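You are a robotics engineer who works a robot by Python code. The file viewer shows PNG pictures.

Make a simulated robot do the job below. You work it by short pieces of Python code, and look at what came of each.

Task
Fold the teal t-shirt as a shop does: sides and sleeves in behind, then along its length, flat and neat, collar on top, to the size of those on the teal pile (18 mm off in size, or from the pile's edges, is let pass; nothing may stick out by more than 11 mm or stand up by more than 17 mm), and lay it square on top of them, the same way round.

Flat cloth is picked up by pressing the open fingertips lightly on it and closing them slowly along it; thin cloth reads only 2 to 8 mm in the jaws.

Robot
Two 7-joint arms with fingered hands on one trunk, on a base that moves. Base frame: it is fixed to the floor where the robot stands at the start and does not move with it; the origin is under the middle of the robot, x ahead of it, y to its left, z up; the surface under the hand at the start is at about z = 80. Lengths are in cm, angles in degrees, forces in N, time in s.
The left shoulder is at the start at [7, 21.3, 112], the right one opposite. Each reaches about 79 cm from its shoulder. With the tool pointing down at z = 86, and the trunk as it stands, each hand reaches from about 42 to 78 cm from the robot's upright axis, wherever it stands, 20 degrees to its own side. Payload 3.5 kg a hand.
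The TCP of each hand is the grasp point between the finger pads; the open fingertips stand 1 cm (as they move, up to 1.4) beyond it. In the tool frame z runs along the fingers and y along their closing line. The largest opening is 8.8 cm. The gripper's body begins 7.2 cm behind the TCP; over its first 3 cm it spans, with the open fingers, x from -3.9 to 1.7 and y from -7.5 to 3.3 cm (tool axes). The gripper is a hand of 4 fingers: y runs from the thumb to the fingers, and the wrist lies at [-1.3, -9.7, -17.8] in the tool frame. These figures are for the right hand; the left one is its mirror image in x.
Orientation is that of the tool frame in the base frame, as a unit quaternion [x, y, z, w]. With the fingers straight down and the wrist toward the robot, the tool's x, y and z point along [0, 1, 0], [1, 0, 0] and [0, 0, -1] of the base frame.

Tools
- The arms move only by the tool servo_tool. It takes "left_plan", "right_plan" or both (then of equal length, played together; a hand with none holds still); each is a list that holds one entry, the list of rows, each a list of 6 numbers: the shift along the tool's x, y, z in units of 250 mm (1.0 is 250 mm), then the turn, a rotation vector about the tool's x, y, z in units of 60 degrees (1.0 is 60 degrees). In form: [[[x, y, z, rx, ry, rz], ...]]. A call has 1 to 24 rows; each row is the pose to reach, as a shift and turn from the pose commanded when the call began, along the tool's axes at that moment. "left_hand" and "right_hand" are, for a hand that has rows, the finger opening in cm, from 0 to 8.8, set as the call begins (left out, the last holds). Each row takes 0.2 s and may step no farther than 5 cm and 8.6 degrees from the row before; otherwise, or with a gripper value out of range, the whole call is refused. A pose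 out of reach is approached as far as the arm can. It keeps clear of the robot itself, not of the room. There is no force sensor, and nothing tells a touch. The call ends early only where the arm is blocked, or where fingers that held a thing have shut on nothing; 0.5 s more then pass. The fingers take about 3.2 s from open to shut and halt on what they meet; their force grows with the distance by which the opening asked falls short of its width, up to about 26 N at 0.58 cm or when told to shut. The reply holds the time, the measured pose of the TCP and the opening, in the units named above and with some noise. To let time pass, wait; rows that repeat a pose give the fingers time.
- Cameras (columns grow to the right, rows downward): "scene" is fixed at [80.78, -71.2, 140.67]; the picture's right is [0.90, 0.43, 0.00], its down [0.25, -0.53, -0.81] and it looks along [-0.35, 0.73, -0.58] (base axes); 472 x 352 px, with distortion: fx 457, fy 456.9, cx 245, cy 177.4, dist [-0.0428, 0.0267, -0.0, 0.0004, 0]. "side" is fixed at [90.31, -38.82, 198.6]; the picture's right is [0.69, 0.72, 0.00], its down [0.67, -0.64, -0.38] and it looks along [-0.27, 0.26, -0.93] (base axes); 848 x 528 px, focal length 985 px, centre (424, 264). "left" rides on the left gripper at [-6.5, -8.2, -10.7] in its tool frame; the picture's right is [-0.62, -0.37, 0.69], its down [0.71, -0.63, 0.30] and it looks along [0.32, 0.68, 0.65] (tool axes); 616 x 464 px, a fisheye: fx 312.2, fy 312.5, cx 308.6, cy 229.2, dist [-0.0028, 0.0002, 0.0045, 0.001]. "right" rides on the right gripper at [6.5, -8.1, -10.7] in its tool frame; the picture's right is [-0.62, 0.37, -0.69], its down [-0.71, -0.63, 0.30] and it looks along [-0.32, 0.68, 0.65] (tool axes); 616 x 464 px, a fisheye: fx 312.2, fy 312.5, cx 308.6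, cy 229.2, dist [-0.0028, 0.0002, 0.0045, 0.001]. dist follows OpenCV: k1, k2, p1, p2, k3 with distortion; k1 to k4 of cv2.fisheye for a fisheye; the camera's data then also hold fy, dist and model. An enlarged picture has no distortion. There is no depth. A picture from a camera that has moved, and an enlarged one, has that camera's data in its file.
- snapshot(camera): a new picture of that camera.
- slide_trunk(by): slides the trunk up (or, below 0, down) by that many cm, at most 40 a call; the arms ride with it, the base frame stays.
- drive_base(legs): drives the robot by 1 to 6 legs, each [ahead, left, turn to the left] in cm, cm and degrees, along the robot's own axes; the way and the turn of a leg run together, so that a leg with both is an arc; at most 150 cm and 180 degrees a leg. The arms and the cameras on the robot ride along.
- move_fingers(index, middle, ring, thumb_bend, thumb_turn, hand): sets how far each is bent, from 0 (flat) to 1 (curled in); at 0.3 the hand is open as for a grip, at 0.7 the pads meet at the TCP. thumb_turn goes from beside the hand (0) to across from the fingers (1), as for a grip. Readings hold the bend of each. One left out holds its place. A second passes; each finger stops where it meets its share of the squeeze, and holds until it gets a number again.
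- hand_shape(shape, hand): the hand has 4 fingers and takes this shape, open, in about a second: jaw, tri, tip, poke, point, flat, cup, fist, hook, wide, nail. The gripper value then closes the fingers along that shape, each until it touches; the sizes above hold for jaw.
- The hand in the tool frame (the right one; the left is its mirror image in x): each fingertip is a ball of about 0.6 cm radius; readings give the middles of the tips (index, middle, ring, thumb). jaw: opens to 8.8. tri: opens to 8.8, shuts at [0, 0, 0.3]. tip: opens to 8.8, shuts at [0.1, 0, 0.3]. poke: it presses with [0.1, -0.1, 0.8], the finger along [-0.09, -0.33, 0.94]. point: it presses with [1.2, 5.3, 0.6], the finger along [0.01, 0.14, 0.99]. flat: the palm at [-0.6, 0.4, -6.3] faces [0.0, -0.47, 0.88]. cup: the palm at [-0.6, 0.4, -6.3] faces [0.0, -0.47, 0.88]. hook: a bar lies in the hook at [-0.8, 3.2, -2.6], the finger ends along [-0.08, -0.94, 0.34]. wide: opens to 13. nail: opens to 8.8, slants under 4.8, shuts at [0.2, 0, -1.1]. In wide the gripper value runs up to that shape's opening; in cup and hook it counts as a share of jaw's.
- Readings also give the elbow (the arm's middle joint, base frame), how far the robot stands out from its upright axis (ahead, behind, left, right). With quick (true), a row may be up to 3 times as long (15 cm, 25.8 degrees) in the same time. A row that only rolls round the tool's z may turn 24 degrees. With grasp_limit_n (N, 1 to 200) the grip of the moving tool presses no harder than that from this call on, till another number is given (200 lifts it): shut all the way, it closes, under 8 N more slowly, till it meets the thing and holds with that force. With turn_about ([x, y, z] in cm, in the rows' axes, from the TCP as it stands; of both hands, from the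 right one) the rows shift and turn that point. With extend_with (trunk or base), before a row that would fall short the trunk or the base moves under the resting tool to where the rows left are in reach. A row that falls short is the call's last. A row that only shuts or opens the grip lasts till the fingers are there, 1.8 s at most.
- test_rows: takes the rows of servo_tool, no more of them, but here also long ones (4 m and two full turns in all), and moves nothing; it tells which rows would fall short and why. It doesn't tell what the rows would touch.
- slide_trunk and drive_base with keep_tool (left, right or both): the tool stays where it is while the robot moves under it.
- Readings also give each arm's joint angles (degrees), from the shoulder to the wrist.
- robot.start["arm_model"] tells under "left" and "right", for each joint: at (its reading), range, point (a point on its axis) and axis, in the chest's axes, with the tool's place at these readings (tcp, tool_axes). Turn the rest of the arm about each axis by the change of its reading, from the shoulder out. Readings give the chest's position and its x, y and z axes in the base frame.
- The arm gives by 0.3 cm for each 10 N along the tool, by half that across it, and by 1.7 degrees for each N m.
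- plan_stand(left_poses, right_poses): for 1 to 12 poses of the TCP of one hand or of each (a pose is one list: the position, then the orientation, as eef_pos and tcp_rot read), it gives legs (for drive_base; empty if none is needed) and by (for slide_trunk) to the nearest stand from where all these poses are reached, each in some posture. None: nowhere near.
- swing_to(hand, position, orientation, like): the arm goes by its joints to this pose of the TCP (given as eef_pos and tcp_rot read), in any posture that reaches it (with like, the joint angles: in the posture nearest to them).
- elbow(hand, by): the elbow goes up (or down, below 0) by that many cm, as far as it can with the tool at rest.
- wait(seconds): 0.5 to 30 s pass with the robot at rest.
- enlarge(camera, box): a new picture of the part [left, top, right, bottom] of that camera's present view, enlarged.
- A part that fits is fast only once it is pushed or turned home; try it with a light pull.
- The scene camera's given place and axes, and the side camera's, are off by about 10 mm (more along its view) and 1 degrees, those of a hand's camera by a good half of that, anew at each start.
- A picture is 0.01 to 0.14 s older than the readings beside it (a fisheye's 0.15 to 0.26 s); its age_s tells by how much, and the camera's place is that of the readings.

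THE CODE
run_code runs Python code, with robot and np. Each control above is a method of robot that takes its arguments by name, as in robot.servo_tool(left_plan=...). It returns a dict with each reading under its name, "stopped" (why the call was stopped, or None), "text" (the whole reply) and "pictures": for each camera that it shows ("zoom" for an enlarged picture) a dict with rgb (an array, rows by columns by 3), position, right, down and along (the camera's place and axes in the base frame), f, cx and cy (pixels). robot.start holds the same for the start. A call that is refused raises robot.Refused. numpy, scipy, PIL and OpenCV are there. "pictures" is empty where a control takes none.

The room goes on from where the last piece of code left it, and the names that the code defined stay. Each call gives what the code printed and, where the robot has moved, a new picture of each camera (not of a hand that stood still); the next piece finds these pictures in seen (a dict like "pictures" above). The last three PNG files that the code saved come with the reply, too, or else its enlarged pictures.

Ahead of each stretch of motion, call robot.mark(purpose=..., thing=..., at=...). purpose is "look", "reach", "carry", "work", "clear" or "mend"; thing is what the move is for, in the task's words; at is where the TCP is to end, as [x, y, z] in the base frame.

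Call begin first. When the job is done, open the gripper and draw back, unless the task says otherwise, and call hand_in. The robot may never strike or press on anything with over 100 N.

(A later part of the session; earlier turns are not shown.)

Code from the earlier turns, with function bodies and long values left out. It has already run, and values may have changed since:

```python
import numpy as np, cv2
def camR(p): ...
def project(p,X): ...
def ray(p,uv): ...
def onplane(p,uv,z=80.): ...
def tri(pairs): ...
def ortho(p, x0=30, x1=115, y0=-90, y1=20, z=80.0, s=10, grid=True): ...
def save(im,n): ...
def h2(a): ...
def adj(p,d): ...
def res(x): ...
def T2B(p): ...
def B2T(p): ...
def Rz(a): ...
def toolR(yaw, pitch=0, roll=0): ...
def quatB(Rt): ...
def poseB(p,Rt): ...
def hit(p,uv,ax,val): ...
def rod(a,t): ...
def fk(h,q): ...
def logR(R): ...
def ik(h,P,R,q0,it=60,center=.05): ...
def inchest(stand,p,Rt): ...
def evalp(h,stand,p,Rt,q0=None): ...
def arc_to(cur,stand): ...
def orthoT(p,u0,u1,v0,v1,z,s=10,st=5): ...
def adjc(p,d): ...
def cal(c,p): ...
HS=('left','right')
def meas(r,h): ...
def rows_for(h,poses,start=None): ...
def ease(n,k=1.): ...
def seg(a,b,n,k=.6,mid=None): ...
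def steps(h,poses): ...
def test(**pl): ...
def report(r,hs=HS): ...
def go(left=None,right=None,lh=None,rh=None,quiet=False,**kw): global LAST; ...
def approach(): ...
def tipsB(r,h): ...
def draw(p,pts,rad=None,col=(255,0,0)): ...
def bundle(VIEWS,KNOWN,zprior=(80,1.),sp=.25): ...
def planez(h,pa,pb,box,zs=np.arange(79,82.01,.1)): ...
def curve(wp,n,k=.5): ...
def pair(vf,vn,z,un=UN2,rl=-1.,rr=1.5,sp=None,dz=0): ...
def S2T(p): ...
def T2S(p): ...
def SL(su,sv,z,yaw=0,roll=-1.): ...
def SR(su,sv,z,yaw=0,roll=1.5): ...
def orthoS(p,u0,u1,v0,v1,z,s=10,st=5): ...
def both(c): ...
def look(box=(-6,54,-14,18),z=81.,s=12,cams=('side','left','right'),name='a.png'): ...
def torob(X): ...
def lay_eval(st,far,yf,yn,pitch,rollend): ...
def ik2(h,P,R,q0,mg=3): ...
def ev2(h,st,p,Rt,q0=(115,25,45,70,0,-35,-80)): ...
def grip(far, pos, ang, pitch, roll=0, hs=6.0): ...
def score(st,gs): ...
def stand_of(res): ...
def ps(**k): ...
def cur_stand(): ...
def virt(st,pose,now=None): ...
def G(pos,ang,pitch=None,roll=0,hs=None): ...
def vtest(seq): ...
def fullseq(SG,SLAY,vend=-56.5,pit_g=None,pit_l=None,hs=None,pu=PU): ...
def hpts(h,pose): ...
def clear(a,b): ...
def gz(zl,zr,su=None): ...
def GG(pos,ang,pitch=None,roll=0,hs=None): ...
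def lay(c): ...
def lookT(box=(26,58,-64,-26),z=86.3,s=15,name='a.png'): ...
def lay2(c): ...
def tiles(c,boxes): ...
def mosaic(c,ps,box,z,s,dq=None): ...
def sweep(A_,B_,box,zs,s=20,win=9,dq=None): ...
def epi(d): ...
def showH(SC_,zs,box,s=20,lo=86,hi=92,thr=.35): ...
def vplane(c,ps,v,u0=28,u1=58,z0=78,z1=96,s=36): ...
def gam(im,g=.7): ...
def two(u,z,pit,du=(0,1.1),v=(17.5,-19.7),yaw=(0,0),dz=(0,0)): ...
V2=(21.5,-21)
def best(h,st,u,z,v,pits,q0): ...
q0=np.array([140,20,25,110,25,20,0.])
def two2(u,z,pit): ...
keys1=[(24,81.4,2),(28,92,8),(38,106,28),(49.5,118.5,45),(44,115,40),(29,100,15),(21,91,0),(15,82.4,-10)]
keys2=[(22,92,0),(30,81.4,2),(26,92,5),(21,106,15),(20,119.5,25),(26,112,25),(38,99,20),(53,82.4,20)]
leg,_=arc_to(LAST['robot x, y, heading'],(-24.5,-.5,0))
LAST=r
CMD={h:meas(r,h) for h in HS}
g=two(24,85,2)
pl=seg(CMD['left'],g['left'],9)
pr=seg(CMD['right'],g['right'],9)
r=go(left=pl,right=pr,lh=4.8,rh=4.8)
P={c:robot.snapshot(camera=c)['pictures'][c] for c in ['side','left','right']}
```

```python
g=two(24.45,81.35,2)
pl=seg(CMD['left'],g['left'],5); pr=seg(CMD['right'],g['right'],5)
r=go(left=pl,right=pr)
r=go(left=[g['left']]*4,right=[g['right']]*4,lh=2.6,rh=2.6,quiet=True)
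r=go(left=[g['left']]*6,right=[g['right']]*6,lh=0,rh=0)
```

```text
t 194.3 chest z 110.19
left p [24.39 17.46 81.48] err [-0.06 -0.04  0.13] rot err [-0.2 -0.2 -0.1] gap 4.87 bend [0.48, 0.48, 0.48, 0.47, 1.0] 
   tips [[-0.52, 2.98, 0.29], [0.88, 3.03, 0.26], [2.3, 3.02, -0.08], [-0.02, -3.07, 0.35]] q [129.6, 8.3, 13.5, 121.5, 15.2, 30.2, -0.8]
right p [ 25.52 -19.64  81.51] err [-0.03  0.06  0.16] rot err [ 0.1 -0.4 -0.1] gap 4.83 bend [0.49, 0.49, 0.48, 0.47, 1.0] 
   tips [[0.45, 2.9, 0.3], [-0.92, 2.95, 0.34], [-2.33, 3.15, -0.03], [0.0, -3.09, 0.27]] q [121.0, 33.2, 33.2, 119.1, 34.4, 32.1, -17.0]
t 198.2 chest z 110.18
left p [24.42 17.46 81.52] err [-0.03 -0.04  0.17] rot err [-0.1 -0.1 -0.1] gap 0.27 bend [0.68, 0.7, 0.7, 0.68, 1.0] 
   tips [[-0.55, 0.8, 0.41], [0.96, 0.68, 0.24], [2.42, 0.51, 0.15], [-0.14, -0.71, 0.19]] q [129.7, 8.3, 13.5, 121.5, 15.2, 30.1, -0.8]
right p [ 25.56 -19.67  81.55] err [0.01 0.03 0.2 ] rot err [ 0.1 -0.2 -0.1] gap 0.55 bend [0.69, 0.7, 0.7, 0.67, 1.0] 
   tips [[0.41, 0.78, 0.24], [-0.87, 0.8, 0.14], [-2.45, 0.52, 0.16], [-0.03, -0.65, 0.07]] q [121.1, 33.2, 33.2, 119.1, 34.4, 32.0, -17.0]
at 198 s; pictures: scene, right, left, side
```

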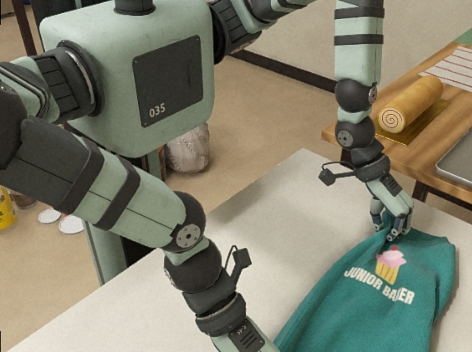

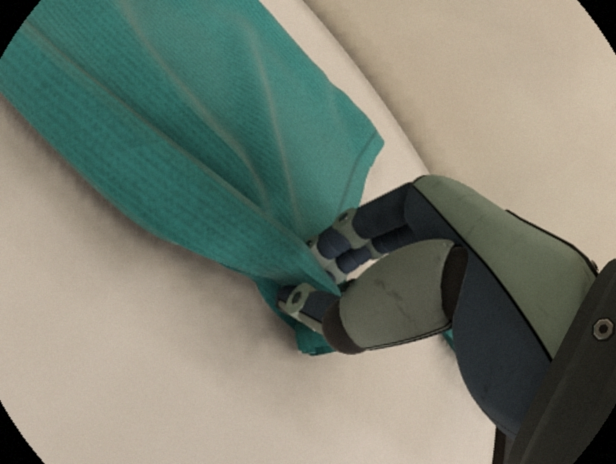

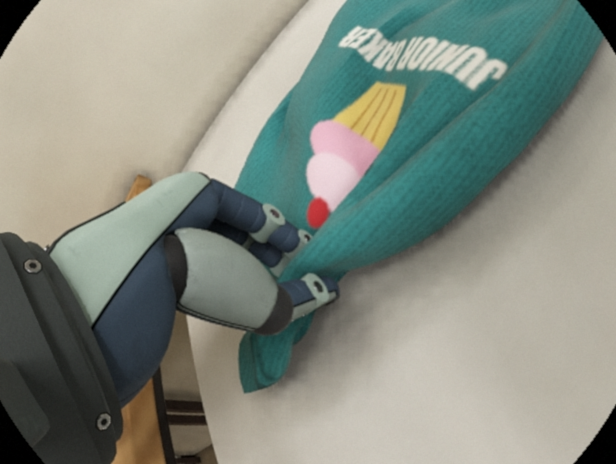

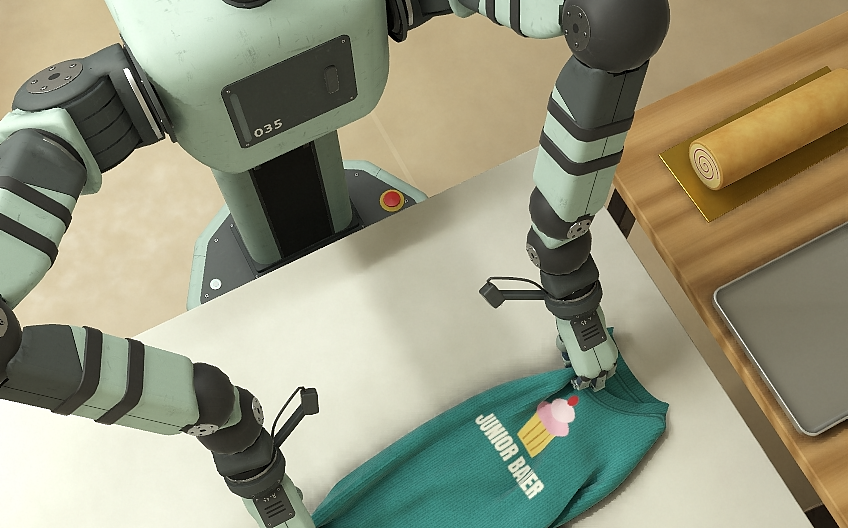

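```python
W=curve([(24.45,81.35,2*.3),(26.5,91,8*.3),(36,106,27*.3),(49.5,118.5,45*.3)],22,.6)
gs=[two(u,z,p/.3) for u,z,p in W]
pl=[g['left'] for g in gs]; pr=[g['right'] for g in gs]
print(steps('left',pl),steps('right',pr))
robot.mark(purpose='mend',thing='teal t-shirt',at=[float(x) for x in T2B(pr[-1][0])])
r=go(left=pl,right=pr)
```

```text
(np.float64(2.8350147480880388), np.float64(3.237954635078726)) (np.float64(2.8350147480880388), np.float64(3.237954635078726))
t 203.2 chest z 110.13
left p [ 49.4   17.43 118.53] err [-0.1  -0.07  0.03] rot err [-0.1  0.1 -0.1] gap 0.0 bend [0.65, 0.7, 0.7, 0.69, 1.0] 
   tips [[-0.45, 0.84, 0.33], [1.09, 0.58, 0.39], [2.38, 0.28, 0.21], [-0.19, -0.59, 0.18]] q [144.1, 6.0, 15.2, 76.9, 10.5, 14.9, -9.6]
right p [ 50.52 -19.66 118.53] err [-0.08  0.04  0.03] rot err [-0.1  0.   0. ] gap 0.29 bend [0.66, 0.69, 0.71, 0.68, 1.0] 
   tips [[0.41, 1.04, 0.36], [-0.98, 0.8, 0.28], [-2.39, 0.22, 0.17], [0.09, -0.46, 0.1]] q [135.2, 23.0, 41.1, 73.2, 21.7, 18.4, -35.2]
at 203 s; pictures: scene, right, left, side
```

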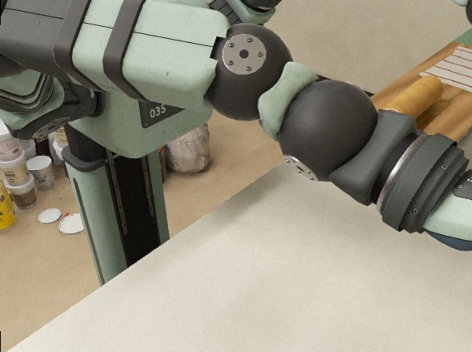

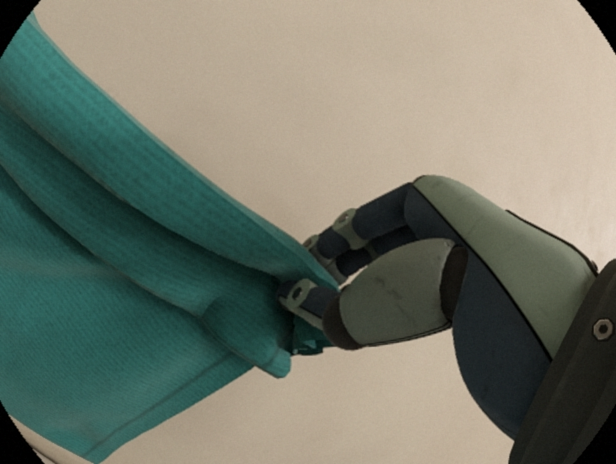

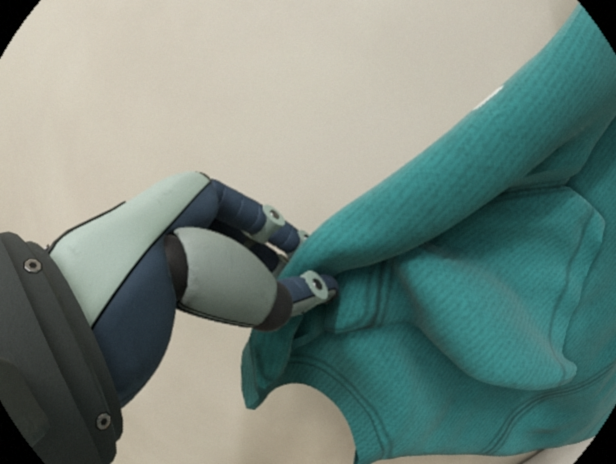

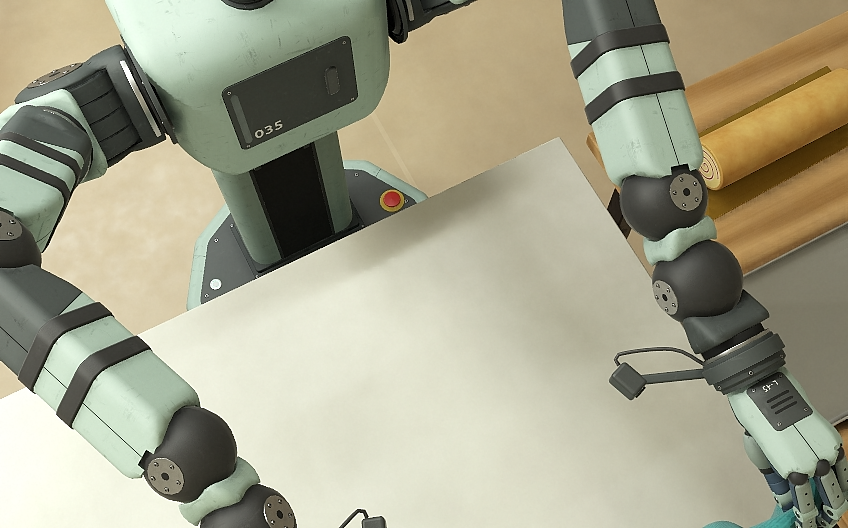

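```python
W=curve([(49.5,118.5,45*.3),(48.6,115,42*.3),(44,111.5,35*.3),(33,101,16*.3)],15,.5)
gs=[two(u,z,p/.3) for u,z,p in W]
pl=[g['left'] for g in gs]; pr=[g['right'] for g in gs]
print(steps('left',pl),steps('right',pr))
robot.mark(purpose='mend',thing='teal t-shirt',at=[float(x) for x in T2B(two(15,82.4,-10)['right'][0])])
r=go(left=pl,right=pr)
```

```text
(np.float64(2.1067358158430607), np.float64(2.5873554155291822)) (np.float64(2.1067358158430607), np.float64(2.5873554155291822))
t 207.2 chest z 110.07
left p [ 32.92  17.49 101.01] err [-0.08 -0.01  0.01] rot err [-0.   0.1 -0.2] gap 0.0 bend [0.66, 0.7, 0.71, 0.69, 1.0] 
   tips [[-0.45, 0.84, 0.33], [1.09, 0.58, 0.39], [2.38, 0.28, 0.21], [-0.19, -0.59, 0.18]] q [153.5, 10.4, 16.0, 114.0, 17.6, 12.5, -3.6]
right p [ 34.01 -19.71 101.  ] err [-0.09 -0.01  0.  ] rot err [ 0.3 -0.1  0.2] gap 0.23 bend [0.67, 0.69, 0.71, 0.68, 1.0] 
   tips [[0.6, 0.82, 0.45], [-1.06, 0.68, 0.25], [-2.39, 0.22, 0.17], [0.14, -0.52, 0.09]] q [141.4, 34.6, 40.8, 110.8, 42.1, 17.4, -20.5]
at 207 s; pictures: scene, right, left, side
```

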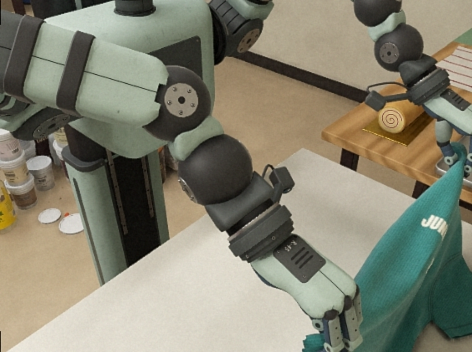

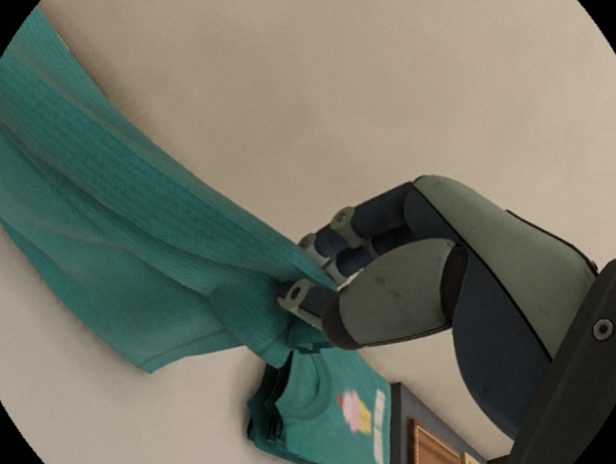

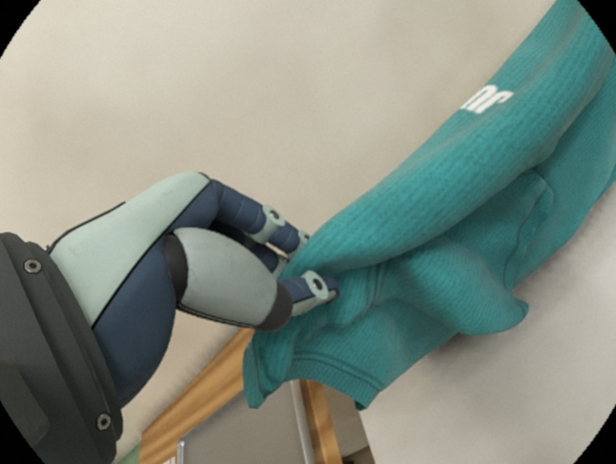

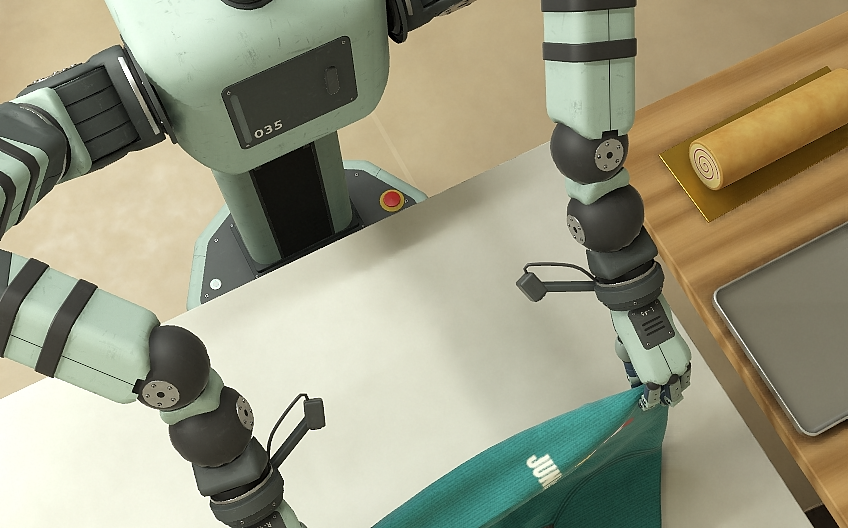

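```python
W=curve([(33,101,16*.3),(24,92.5,3*.3),(17.5,85.5,-6*.3),(15,82.5,-9*.3)],15,.5)
gs=[two(u,z,p/.3) for u,z,p in W]
pl=[g['left'] for g in gs]; pr=[g['right'] for g in gs]
print(steps('left',pl),steps('right',pr)); test(left=pl,right=pr)
r=go(left=pl,right=pr)
if not r['stopped']:
    robot.mark(purpose='clear',thing='teal t-shirt',at=[float(x) for x in T2B(two(20,96,0)['right'][0])])
    r=go(left=[pl[-1]]*3,right=[pr[-1]]*3,lh=4.6,rh=4.6,quiet=True)
    g=two(21,96,2,du=(0,0),v=(19.5,-20))
    pl=seg(CMD['left'],g['left'],8,mid=CMD['left'][0]+[0,0,9]); pr=seg(CMD['right'],g['right'],8,mid=CMD['right'][0]+[0,0,9])
    r=go(left=pl,right=pr)
    P={c:robot.snapshot(camera=c)['pictures'][c] for c in ['side','left','right']}
    save(np.vstack([orthoT(cal(c,P[c]),8,52,-34,32,80.7,10) for c in ['side','left','right']]),'a.png')
```

```text
(np.float64(2.205371355911079), np.float64(2.190606263386792)) (np.float64(2.205371355911079), np.float64(2.190606263386792))
every row is in reach
left fingertips at the last pose, as now bent (base frame): [[70.6, -2.3, 82.0], [70.8, -0.7, 82.1], [70.9, 0.7, 82.3], [69.3, -1.6, 82.4]]
right fingertips at the last pose, as now bent (base frame): [[61.3, -37.1, 81.9], [60.7, -38.6, 82.1], [59.9, -39.8, 82.3], [59.9, -37.1, 82.5]]
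t 211.7 chest z 110.12
left p [14.91 17.44 82.53] err [-0.09 -0.06  0.03] rot err [-0.1 -0.1  0.2] gap 0.0 bend [0.66, 0.7, 0.71, 0.69, 1.0] 
   tips [[-0.49, 0.74, 0.49], [1.08, 0.51, 0.33], [2.41, 0.14, 0.19], [-0.19, -0.59, 0.18]] q [137.9, 8.2, 14.6, 136.4, 18.1, 24.9, 5.0]
right p [ 16.07 -19.65  82.5 ] err [-0.03  0.05  0.  ] rot err [ 0.1 -0.2  0.1] gap 0.21 bend [0.67, 0.7, 0.71, 0.68, 1.0] 
   tips [[0.62, 0.74, 0.4], [-1.06, 0.68, 0.25], [-2.39, 0.22, 0.17], [0.17, -0.59, 0.07]] q [128.3, 35.8, 33.8, 134.3, 44.6, 25.6, -6.3]
t 215.6 chest z 110.11
left p [20.92 19.49 96.03] err [-0.08 -0.01  0.03] rot err [ 0.1 -0.1 -0.1] gap 4.6 bend [0.49, 0.49, 0.49, 0.5, 1.0] 
   tips [[-0.53, 2.91, 0.34], [0.92, 2.88, 0.31], [2.32, 2.98, -0.09], [-0.02, -3.0, 0.18]] q [161.5, 15.4, 13.6, 133.5, 19.7, 9.7, -2.6]
right p [ 20.97 -19.99  95.98] err [-0.03  0.01 -0.02] rot err [ 0.1 -0.2  0. ] gap 4.62 bend [0.49, 0.49, 0.49, 0.49, 1.0] 
   tips [[0.52, 3.0, 0.34], [-0.76, 2.94, 0.28], [-2.28, 2.88, 0.07], [0.02, -3.07, 0.18]] q [149.2, 39.5, 39.3, 133.3, 51.5, 12.4, -7.2]
at 216 s; pictures: scene, right, left, side, a.png
```

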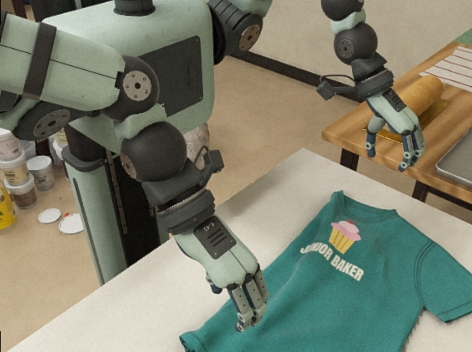

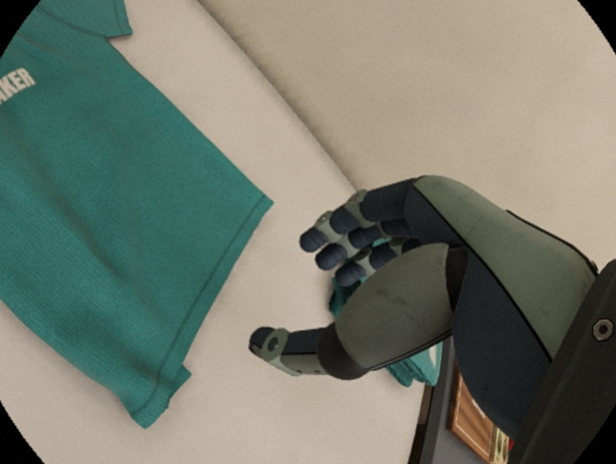

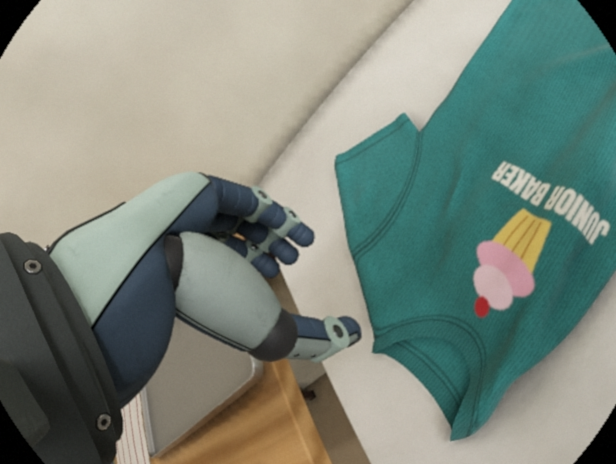

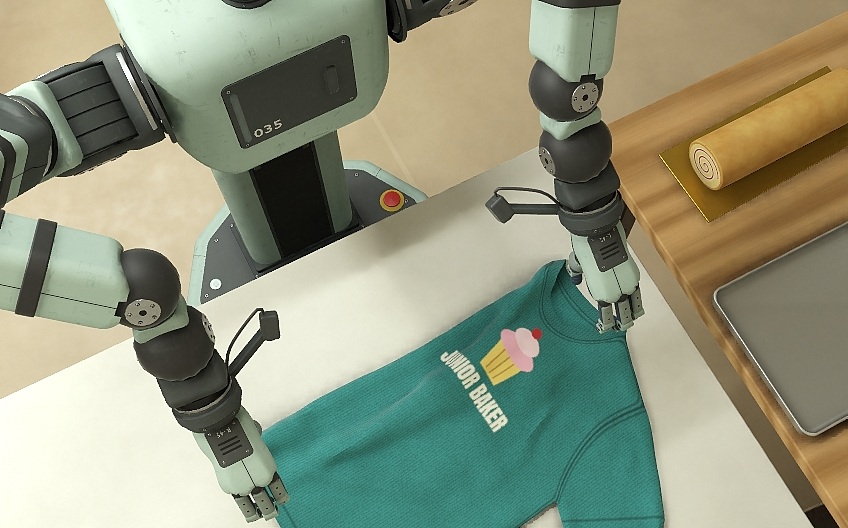

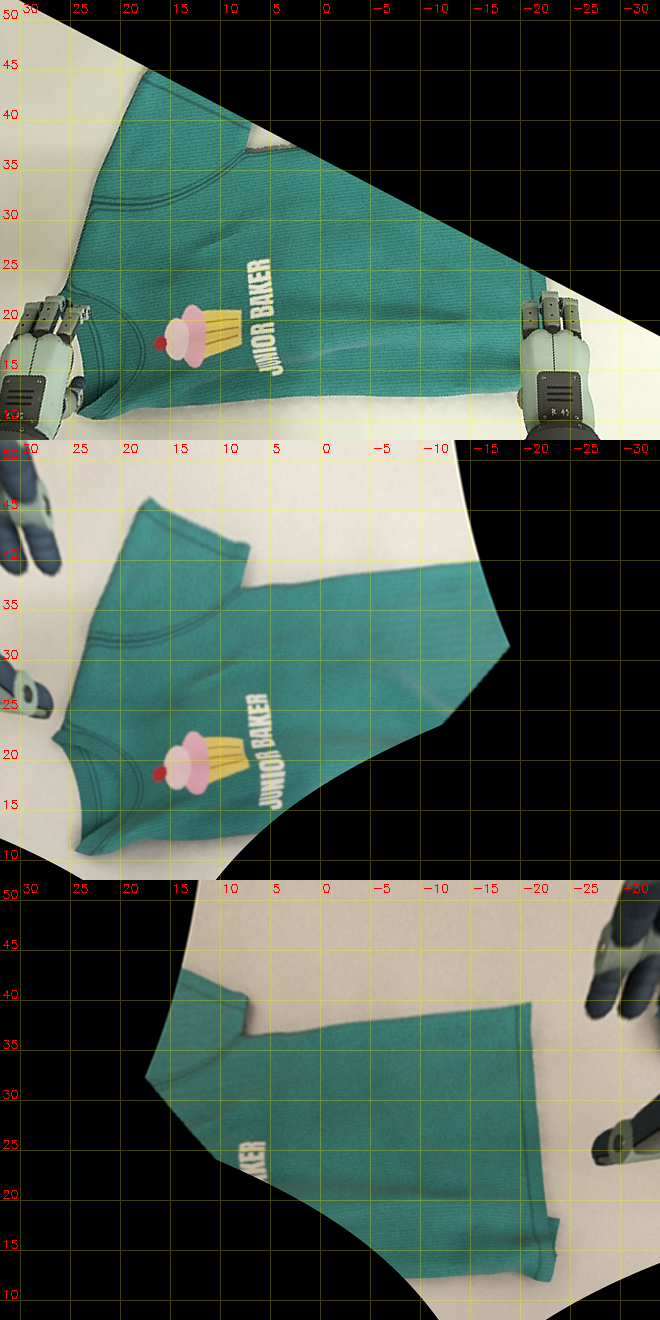

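```python
def pair(pL,pR,z,pit,yaw=0):
    return {'left':(np.array([pL[0],pL[1],z],float),toolR(yaw,pit,0)),'right':(np.array([pR[0],pR[1],z],float),toolR(yaw,pit,0))}
def gog(gs,**kw): return go(left=[g['left'] for g in gs],right=[g['right'] for g in gs],**kw)
def segg(g,n,k=.6,mid=None):
    a={h:seg(CMD[h],g[h],n,k,None if mid is None else mid[h]) for h in HS}; return [{h:a[h][i] for h in HS} for i in range(n)]
pL=(26.6,21.8); pR=(30.7,-19.0)
g=pair(pL,pR,84.5,1,5.7)
robot.mark(purpose='reach',thing='teal t-shirt',at=[float(x) for x in T2B([*pR,81.3])])
r=gog(segg(g,8),lh=4.6,rh=4.6)
P={c:robot.snapshot(camera=c)['pictures'][c] for c in ['side','left','right']}
ims=[]
for c,box in (('side',(16,46,4,32)),('left',(16,46,4,32)),('right',(16,46,-28,0))):
    im=orthoT(cal(c,P[c]),*box,80.7,16)
    for h in HS:
        for t in B2T(tipsB(r,h)): cv2.circle(im,(int((box[3]-t[1])*16),int((box[1]-t[0])*16)),9,(255,0,255),1)
    ims.append(im)
save(np.hstack(ims),'a.png')
```

```text
t 217.9 chest z 110.12
left p [26.57 21.79 84.53] err [-0.03 -0.01  0.03] rot err [-0.1 -0.  -0.3] gap 4.6 bend [0.49, 0.49, 0.49, 0.5, 1.0] 
   tips [[-0.53, 2.91, 0.34], [0.92, 2.88, 0.31], [2.32, 2.98, -0.09], [-0.02, -3.0, 0.18]] q [135.1, 13.7, 10.9, 118.5, 16.5, 21.4, -2.1]
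right p [ 30.63 -18.96  84.46] err [-0.07  0.04 -0.04] rot err [ 0.1  0.1 -0.3] gap 4.62 bend [0.49, 0.49, 0.49, 0.49, 1.0] 
   tips [[0.52, 3.0, 0.34], [-0.76, 2.94, 0.28], [-2.28, 2.88, 0.07], [0.02, -3.07, 0.18]] q [122.5, 31.9, 35.7, 107.6, 31.9, 18.1, -27.0]
at 218 s; pictures: scene, right, left, side, a.png
```

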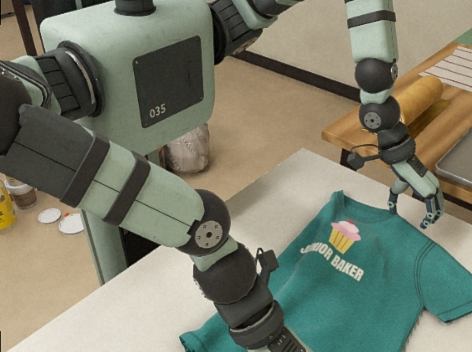

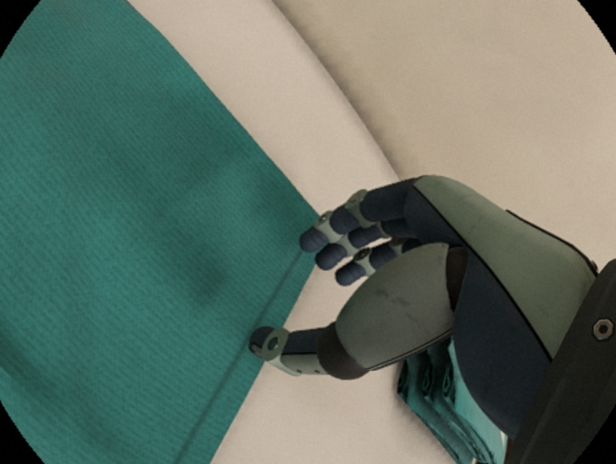

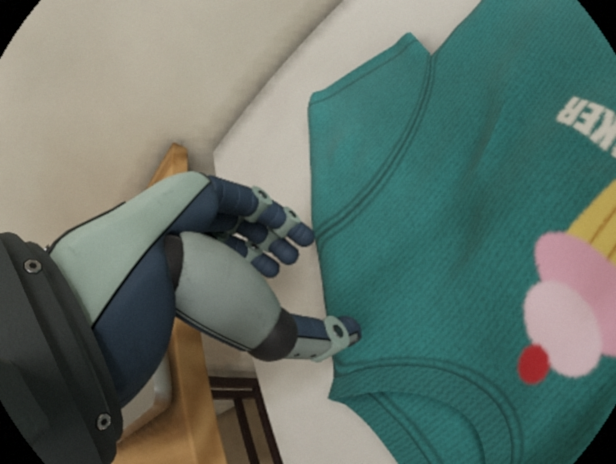

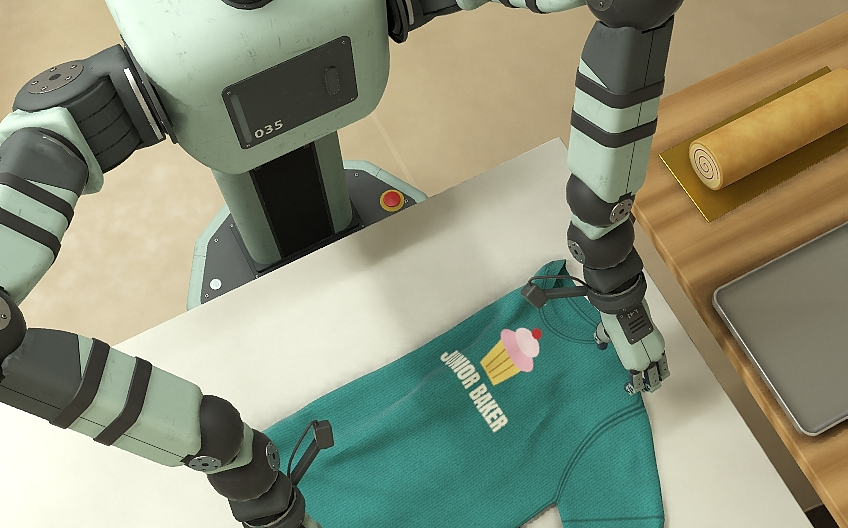

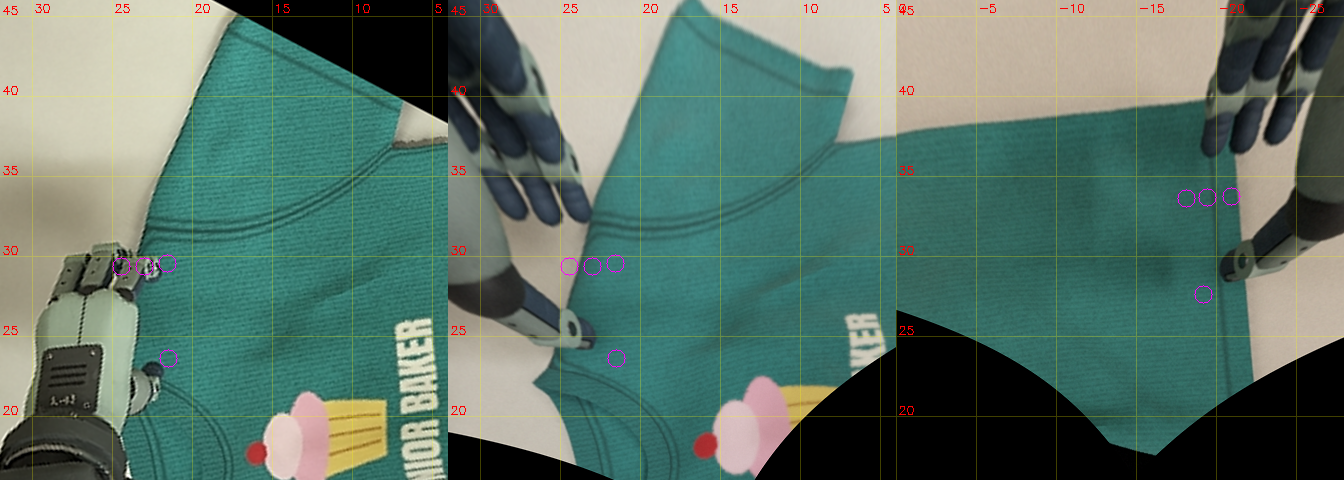

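```python
pL=(26.7,21.1); pR=(30.8,-19.0)
g=pair(pL,pR,81.25,1,5.7)
r=gog(segg(g,5))
r=gog([g]*4,lh=2.4,rh=2.4,quiet=True)
r=gog([g]*6,lh=0,rh=0)
```

```text
t 219.2 chest z 110.14
left p [26.61 21.09 81.37] err [-0.09 -0.01  0.12] rot err [-0.1 -0.2 -0.3] gap 4.62 bend [0.49, 0.49, 0.49, 0.5, 1.0] 
   tips [[-0.53, 2.91, 0.34], [0.92, 2.88, 0.31], [2.32, 2.98, -0.09], [-0.02, -3.0, 0.18]] q [128.9, 12.3, 11.5, 116.2, 16.1, 25.3, -1.1]
right p [ 30.75 -18.89  81.52] err [-0.05  0.11  0.27] rot err [ 0.1 -0.  -0.3] gap 4.62 bend [0.49, 0.49, 0.49, 0.49, 1.0] 
   tips [[0.52, 3.0, 0.34], [-0.76, 2.94, 0.28], [-2.28, 2.88, 0.07], [0.02, -3.07, 0.18]] q [117.4, 31.6, 35.7, 105.5, 29.3, 21.1, -28.8]
t 223.3 chest z 110.11
left p [26.64 21.1  81.38] err [-0.06  0.    0.13] rot err [-0.1 -0.2 -0.3] gap 0.17 bend [0.68, 0.71, 0.71, 0.7, 1.0] 
   tips [[-0.69, 0.8, 0.33], [0.97, 0.4, 0.2], [2.31, 0.15, 0.01], [-0.04, -0.19, 0.06]] q [128.9, 12.3, 11.5, 116.1, 16.1, 25.1, -1.1]
right p [ 30.77 -18.89  81.46] err [-0.03  0.11  0.21] rot err [ 0.2 -0.1  0.3] gap 0.23 bend [0.7, 0.7, 0.72, 0.67, 1.0] 
   tips [[0.49, 0.65, 0.27], [-0.97, 0.56, 0.32], [-2.3, 0.08, -0.05], [-0.01, -0.62, 0.19]] q [117.3, 31.8, 35.6, 105.5, 28.7, 21.1, -29.6]
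at 223 s; pictures: scene, right, left, side
```

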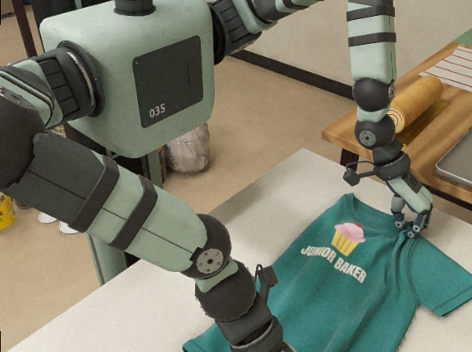

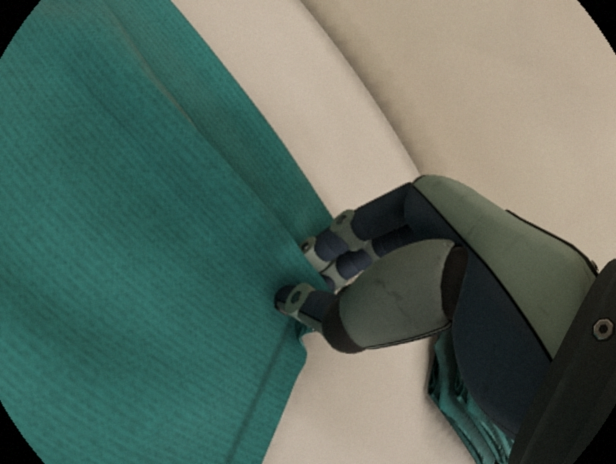

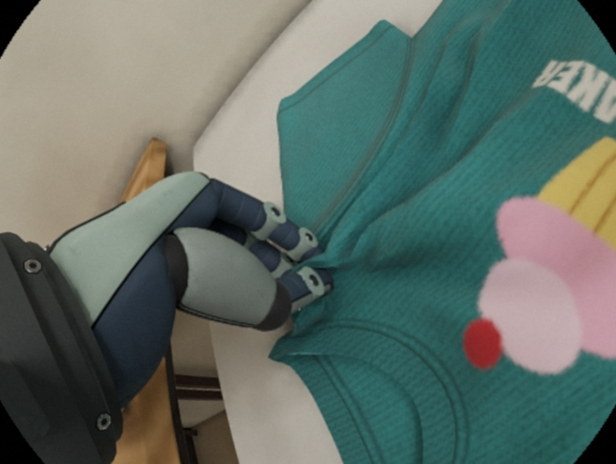

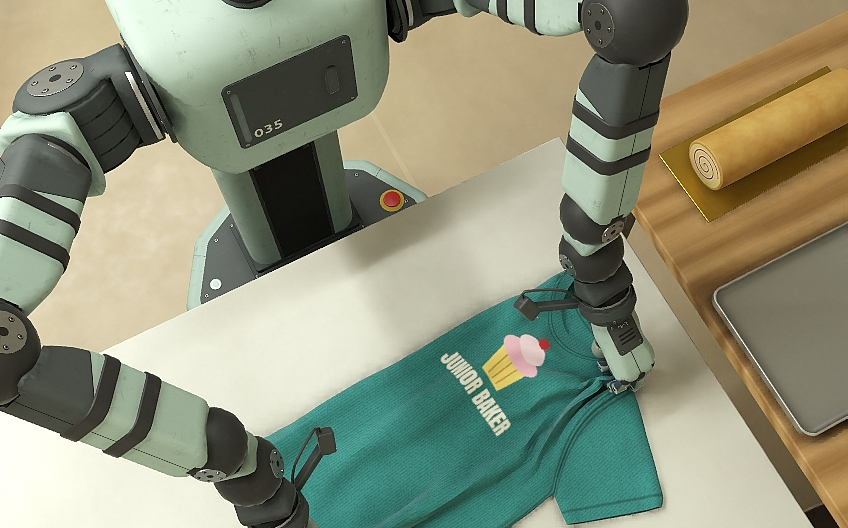

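```python
def line(u,v,z,pit,ang=0,d=40.6):
    e=Rz(ang)@np.array([0,d/2,0]); c=np.array([u,v,z],float)
    return {'left':(c+e,toolR(ang,pit,0)),'right':(c-e,toolR(ang,pit,0))}
W=curve([(28.75,1.05,81.3,1*.3,5.7*.3,40.3),(27,.6,91,5*.3,4.7*.3,40.5),(23,-1.5,105,15*.3,2*.3,40.6),(21,-3.3,119.5,26*.3,0,40.6)],20,.6)
gs=[line(u,v,z,p/.3,a/.3,d) for u,v,z,p,a,d in W]
print(steps('left',[g['left'] for g in gs]),steps('right',[g['right'] for g in gs]))
t=test(left=[g['left'] for g in gs],right=[g['right'] for g in gs])
if 'every row' in t['text']:
    robot.mark(purpose='work',thing='teal t-shirt',at=[float(x) for x in T2B(line(51.3,-3.3,82.5,15)['right'][0])])
    r=gog(gs)
```

```text
(np.float64(2.5827756292805897), np.float64(2.0064241351835164)) (np.float64(2.70259567168223), np.float64(2.0064241351835164))
every row is in reach
left fingertips at the last pose, as now bent (base frame): [[76.2, -4.5, 119.6], [76.2, -2.9, 119.5], [76.3, -1.5, 119.6], [75.3, -3.7, 119.4]]
right fingertips at the last pose, as now bent (base frame): [[64.7, -42.3, 119.5], [64.3, -43.8, 119.5], [63.3, -44.8, 119.5], [63.3, -42.4, 119.1]]
t 227.8 chest z 110.14
left p [ 20.97  17.   119.44] err [-0.03 -0.   -0.06] rot err [-0.1  0.1  0. ] gap 0.0 bend [0.65, 0.71, 0.72, 0.73, 1.0] 
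   tips [[-0.63, 0.89, 0.37], [0.69, 0.45, 0.39], [2.25, 0.0, 0.05], [-0.12, -0.15, 0.13]] q [167.1, 41.0, 63.8, 126.1, 69.9, 1.0, -7.6]
right p [ 20.94 -23.61 119.49] err [-0.06 -0.01 -0.01] rot err [-0.   0.3  0.1] gap 0.0 bend [0.69, 0.69, 0.72, 0.68, 1.0] 
   tips [[0.43, 0.54, 0.35], [-0.52, 0.57, 0.45], [-2.36, -0.07, 0.1], [0.14, -0.72, 0.17]] q [168.2, 54.4, 63.1, 126.0, 73.4, 1.1, -20.6]
at 228 s; pictures: scene, right, left, side
```

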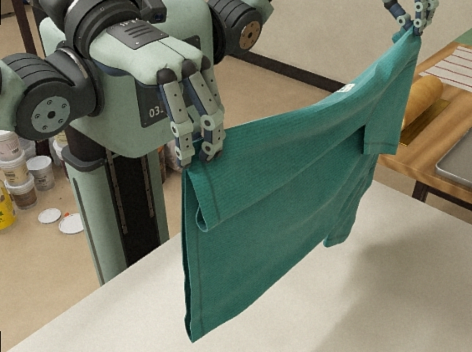

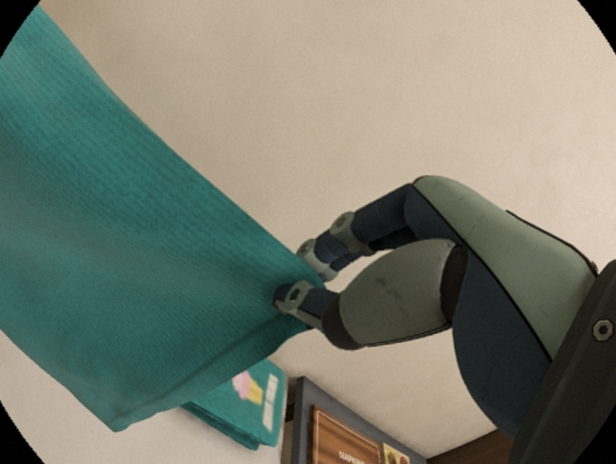

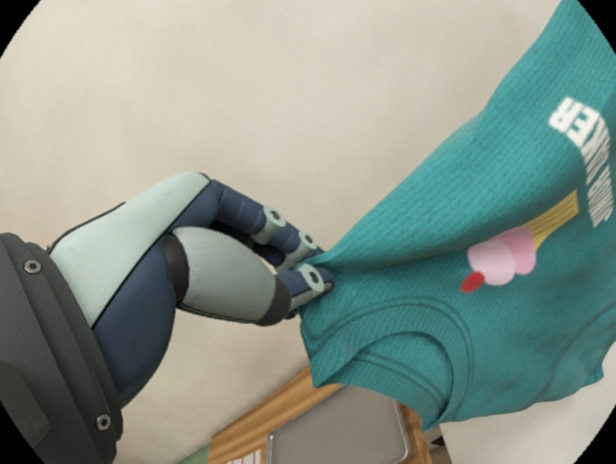

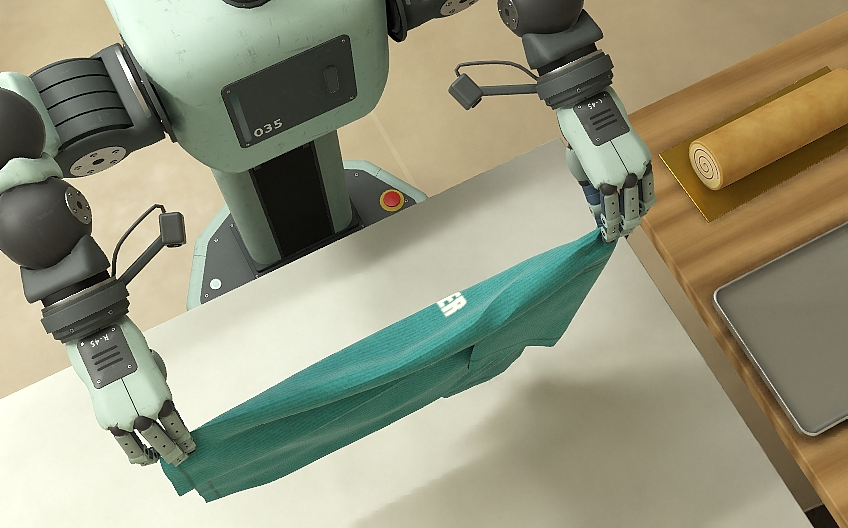

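```python
zc=robot.enlarge(camera='scene',box=[280,100,440,260])['pictures']['zoom']
zl=robot.enlarge(camera='left',box=[456,280,616,440])['pictures']['zoom']
zs=robot.enlarge(camera='side',box=[400,240,640,420])['pictures']['zoom']
save(gam(zc['rgb']),'a.png'); save(gam(zl['rgb']),'b.png'); save(gam(zs['rgb']),'c.png')
```

```text
at 229 s; pictures: a.png, b.png, c.png
```

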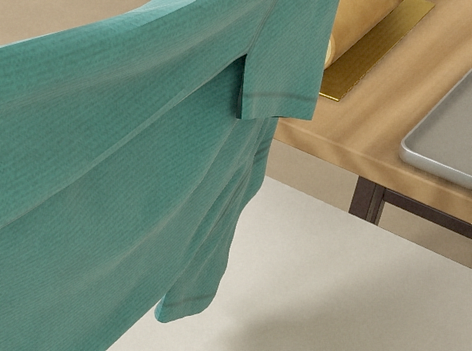

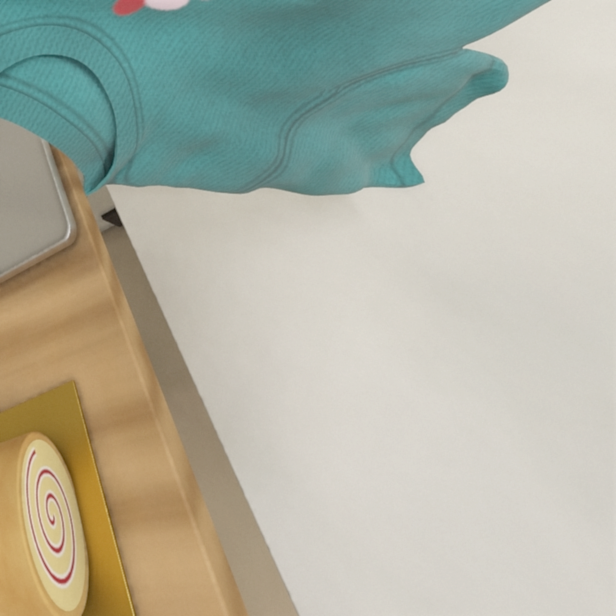

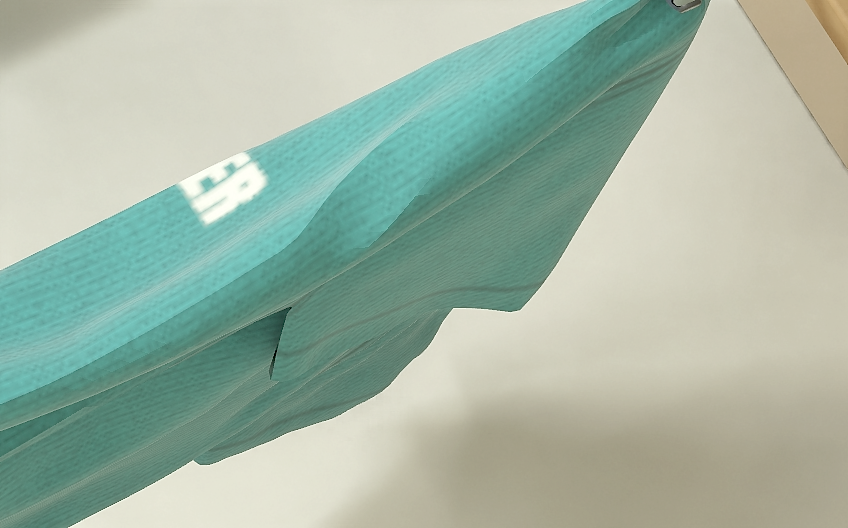

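```python
for nm,prs in (('near tip',[(cal('left',zl),(423,182)),(cal('scene',zc),(213,298))]),('near cuff low',[(cal('left',zl),(505,75)),(cal('scene',zc),(160,320)),(cal('side',zs),(203,464))]),('far tip',[(cal('side',zs),(520,310)),(cal('scene',zc),(313,118))]),('far cuff low',[(cal('side',zs),(273,379)),(cal('scene',zc),(241,119))])):
    X,e=tri(prs); print(nm,B2T(X).round(1),np.round(e,1))
```

```text
near tip [20.3  9.2 84.1] [27.  12.6]
near cuff low [21.2  1.  88.3] [6.  2.7 5.2]
far tip [ 25.   11.4 102.8] [5.2 2.7]
far cuff low [ 24.1   1.9 107.1] [4.8 2.6]
at 229 s; pictures: none, as the robot has not moved
```

```python
def drive(leg,**kw):
    global LAST,CMD
    r=robot.drive_base(legs=[leg],**kw); LAST=r; CMD={h:meas(r,h) for h in HS}
    print(r['stopped'],'t',r['t'],np.round(cur_stand(),2),{h:(CMD[h][0].round(1),r[h+'_finger_gap']) for h in HS}); return r
r=drive([-9,0,0])
c=(CMD['left'][0]+CMD['right'][0])/2
W=curve([(c[0],c[1],c[2],26*.3),(c[0]+.8,-3.3,116.3,23*.3),(17,-3.3,112,18*.3),(27.3,-3.3,98.3,5*.3),(29,-3.3,96.2,3*.3)],18,.5)
gs=[line(u,v,z,p/.3) for u,v,z,p in W]
print(steps('left',[g['left'] for g in gs]),steps('right',[g['right'] for g in gs]))
t=test(left=[g['left'] for g in gs],right=[g['right'] for g in gs])
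if 'every row' in t['text']: r=gog(gs)
```

```text
None t 230.8 [-33.59  -0.27   0.25 110.15] {'left': (array([ 12. ,  16.9, 119.4]), 0.0), 'right': (array([ 12. , -23.7, 119.4]), 0.0)}
(np.float64(2.076636672130702), np.float64(1.5969152643046927)) (np.float64(2.076636672130702), np.float64(1.5969152643046927))
every row is in reach
left fingertips at the last pose, as now bent (base frame): [[83.9, -6.8, 95.9], [83.8, -5.4, 96.0], [83.8, -3.7, 96.3], [83.0, -6.1, 96.2]]
right fingertips at the last pose, as now bent (base frame): [[72.3, -44.6, 95.9], [72.0, -45.6, 95.9], [70.8, -47.1, 96.1], [71.0, -44.6, 96.0]]
t 235.2 chest z 110.15
left p [28.87 17.03 96.24] err [-0.13  0.03  0.04] rot err [ 0.2 -0.   0. ] gap 0.0 bend [0.65, 0.71, 0.72, 0.73, 1.0] 
   tips [[-0.63, 0.89, 0.37], [0.53, 0.4, 0.24], [2.25, 0.0, 0.05], [-0.12, -0.15, 0.13]] q [126.0, 25.4, 49.5, 88.1, 47.6, 2.5, -27.2]
right p [ 28.92 -23.64  96.21] err [-0.08 -0.04  0.01] rot err [-0.  -0.3  0.2] gap 0.0 bend [0.69, 0.69, 0.72, 0.68, 1.0] 
   tips [[0.43, 0.54, 0.35], [-0.53, 0.51, 0.4], [-2.36, -0.07, 0.1], [0.14, -0.72, 0.17]] q [125.8, 36.0, 50.1, 88.8, 47.3, 3.0, -37.0]
at 235 s; pictures: scene, right, left, side
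```

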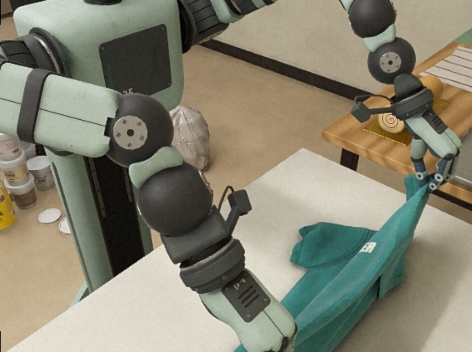

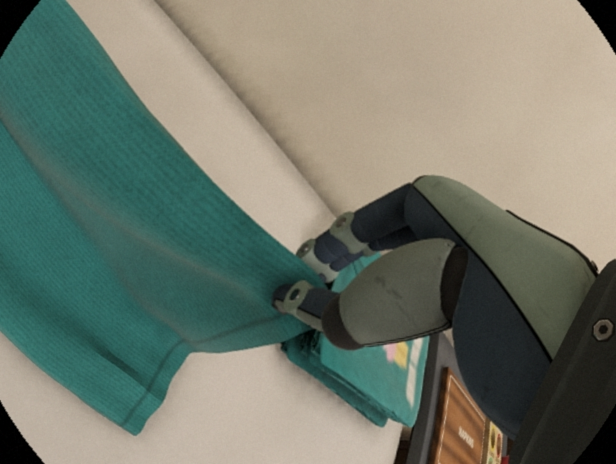

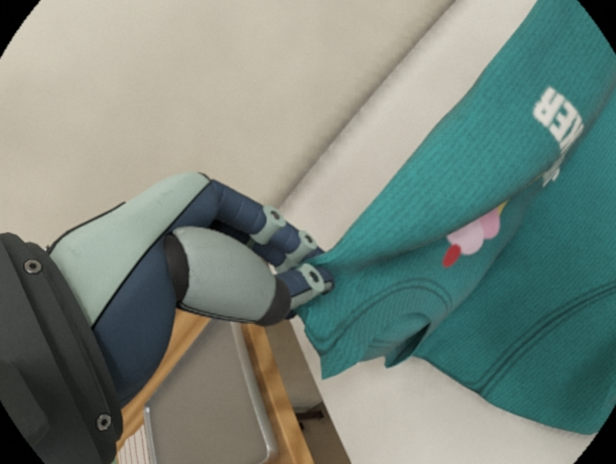

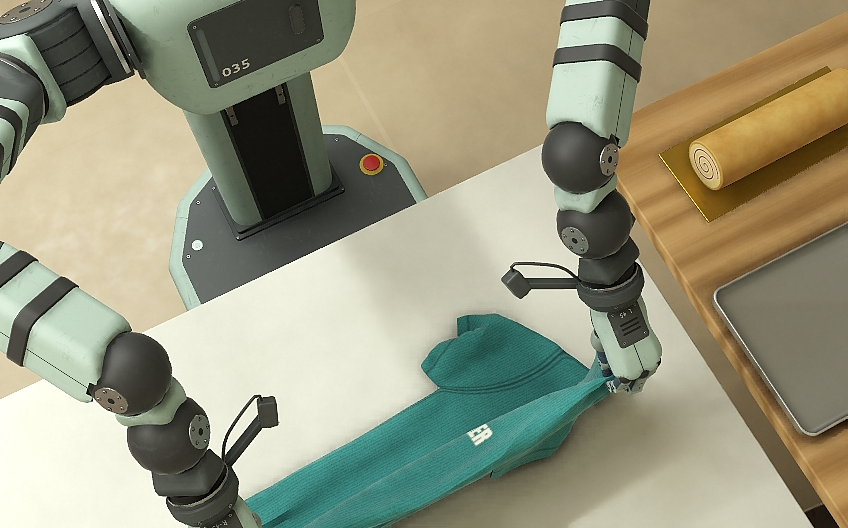

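```python
r=drive([9.3,0,0])
```

```text
None t 238.3 [-23.95  -0.22   0.25 110.13] {'left': (array([38.4, 17. , 96.1]), 0.0), 'right': (array([ 38.4, -23.6,  96.1]), 0.0)}
at 238 s; pictures: scene, right, left, side
```

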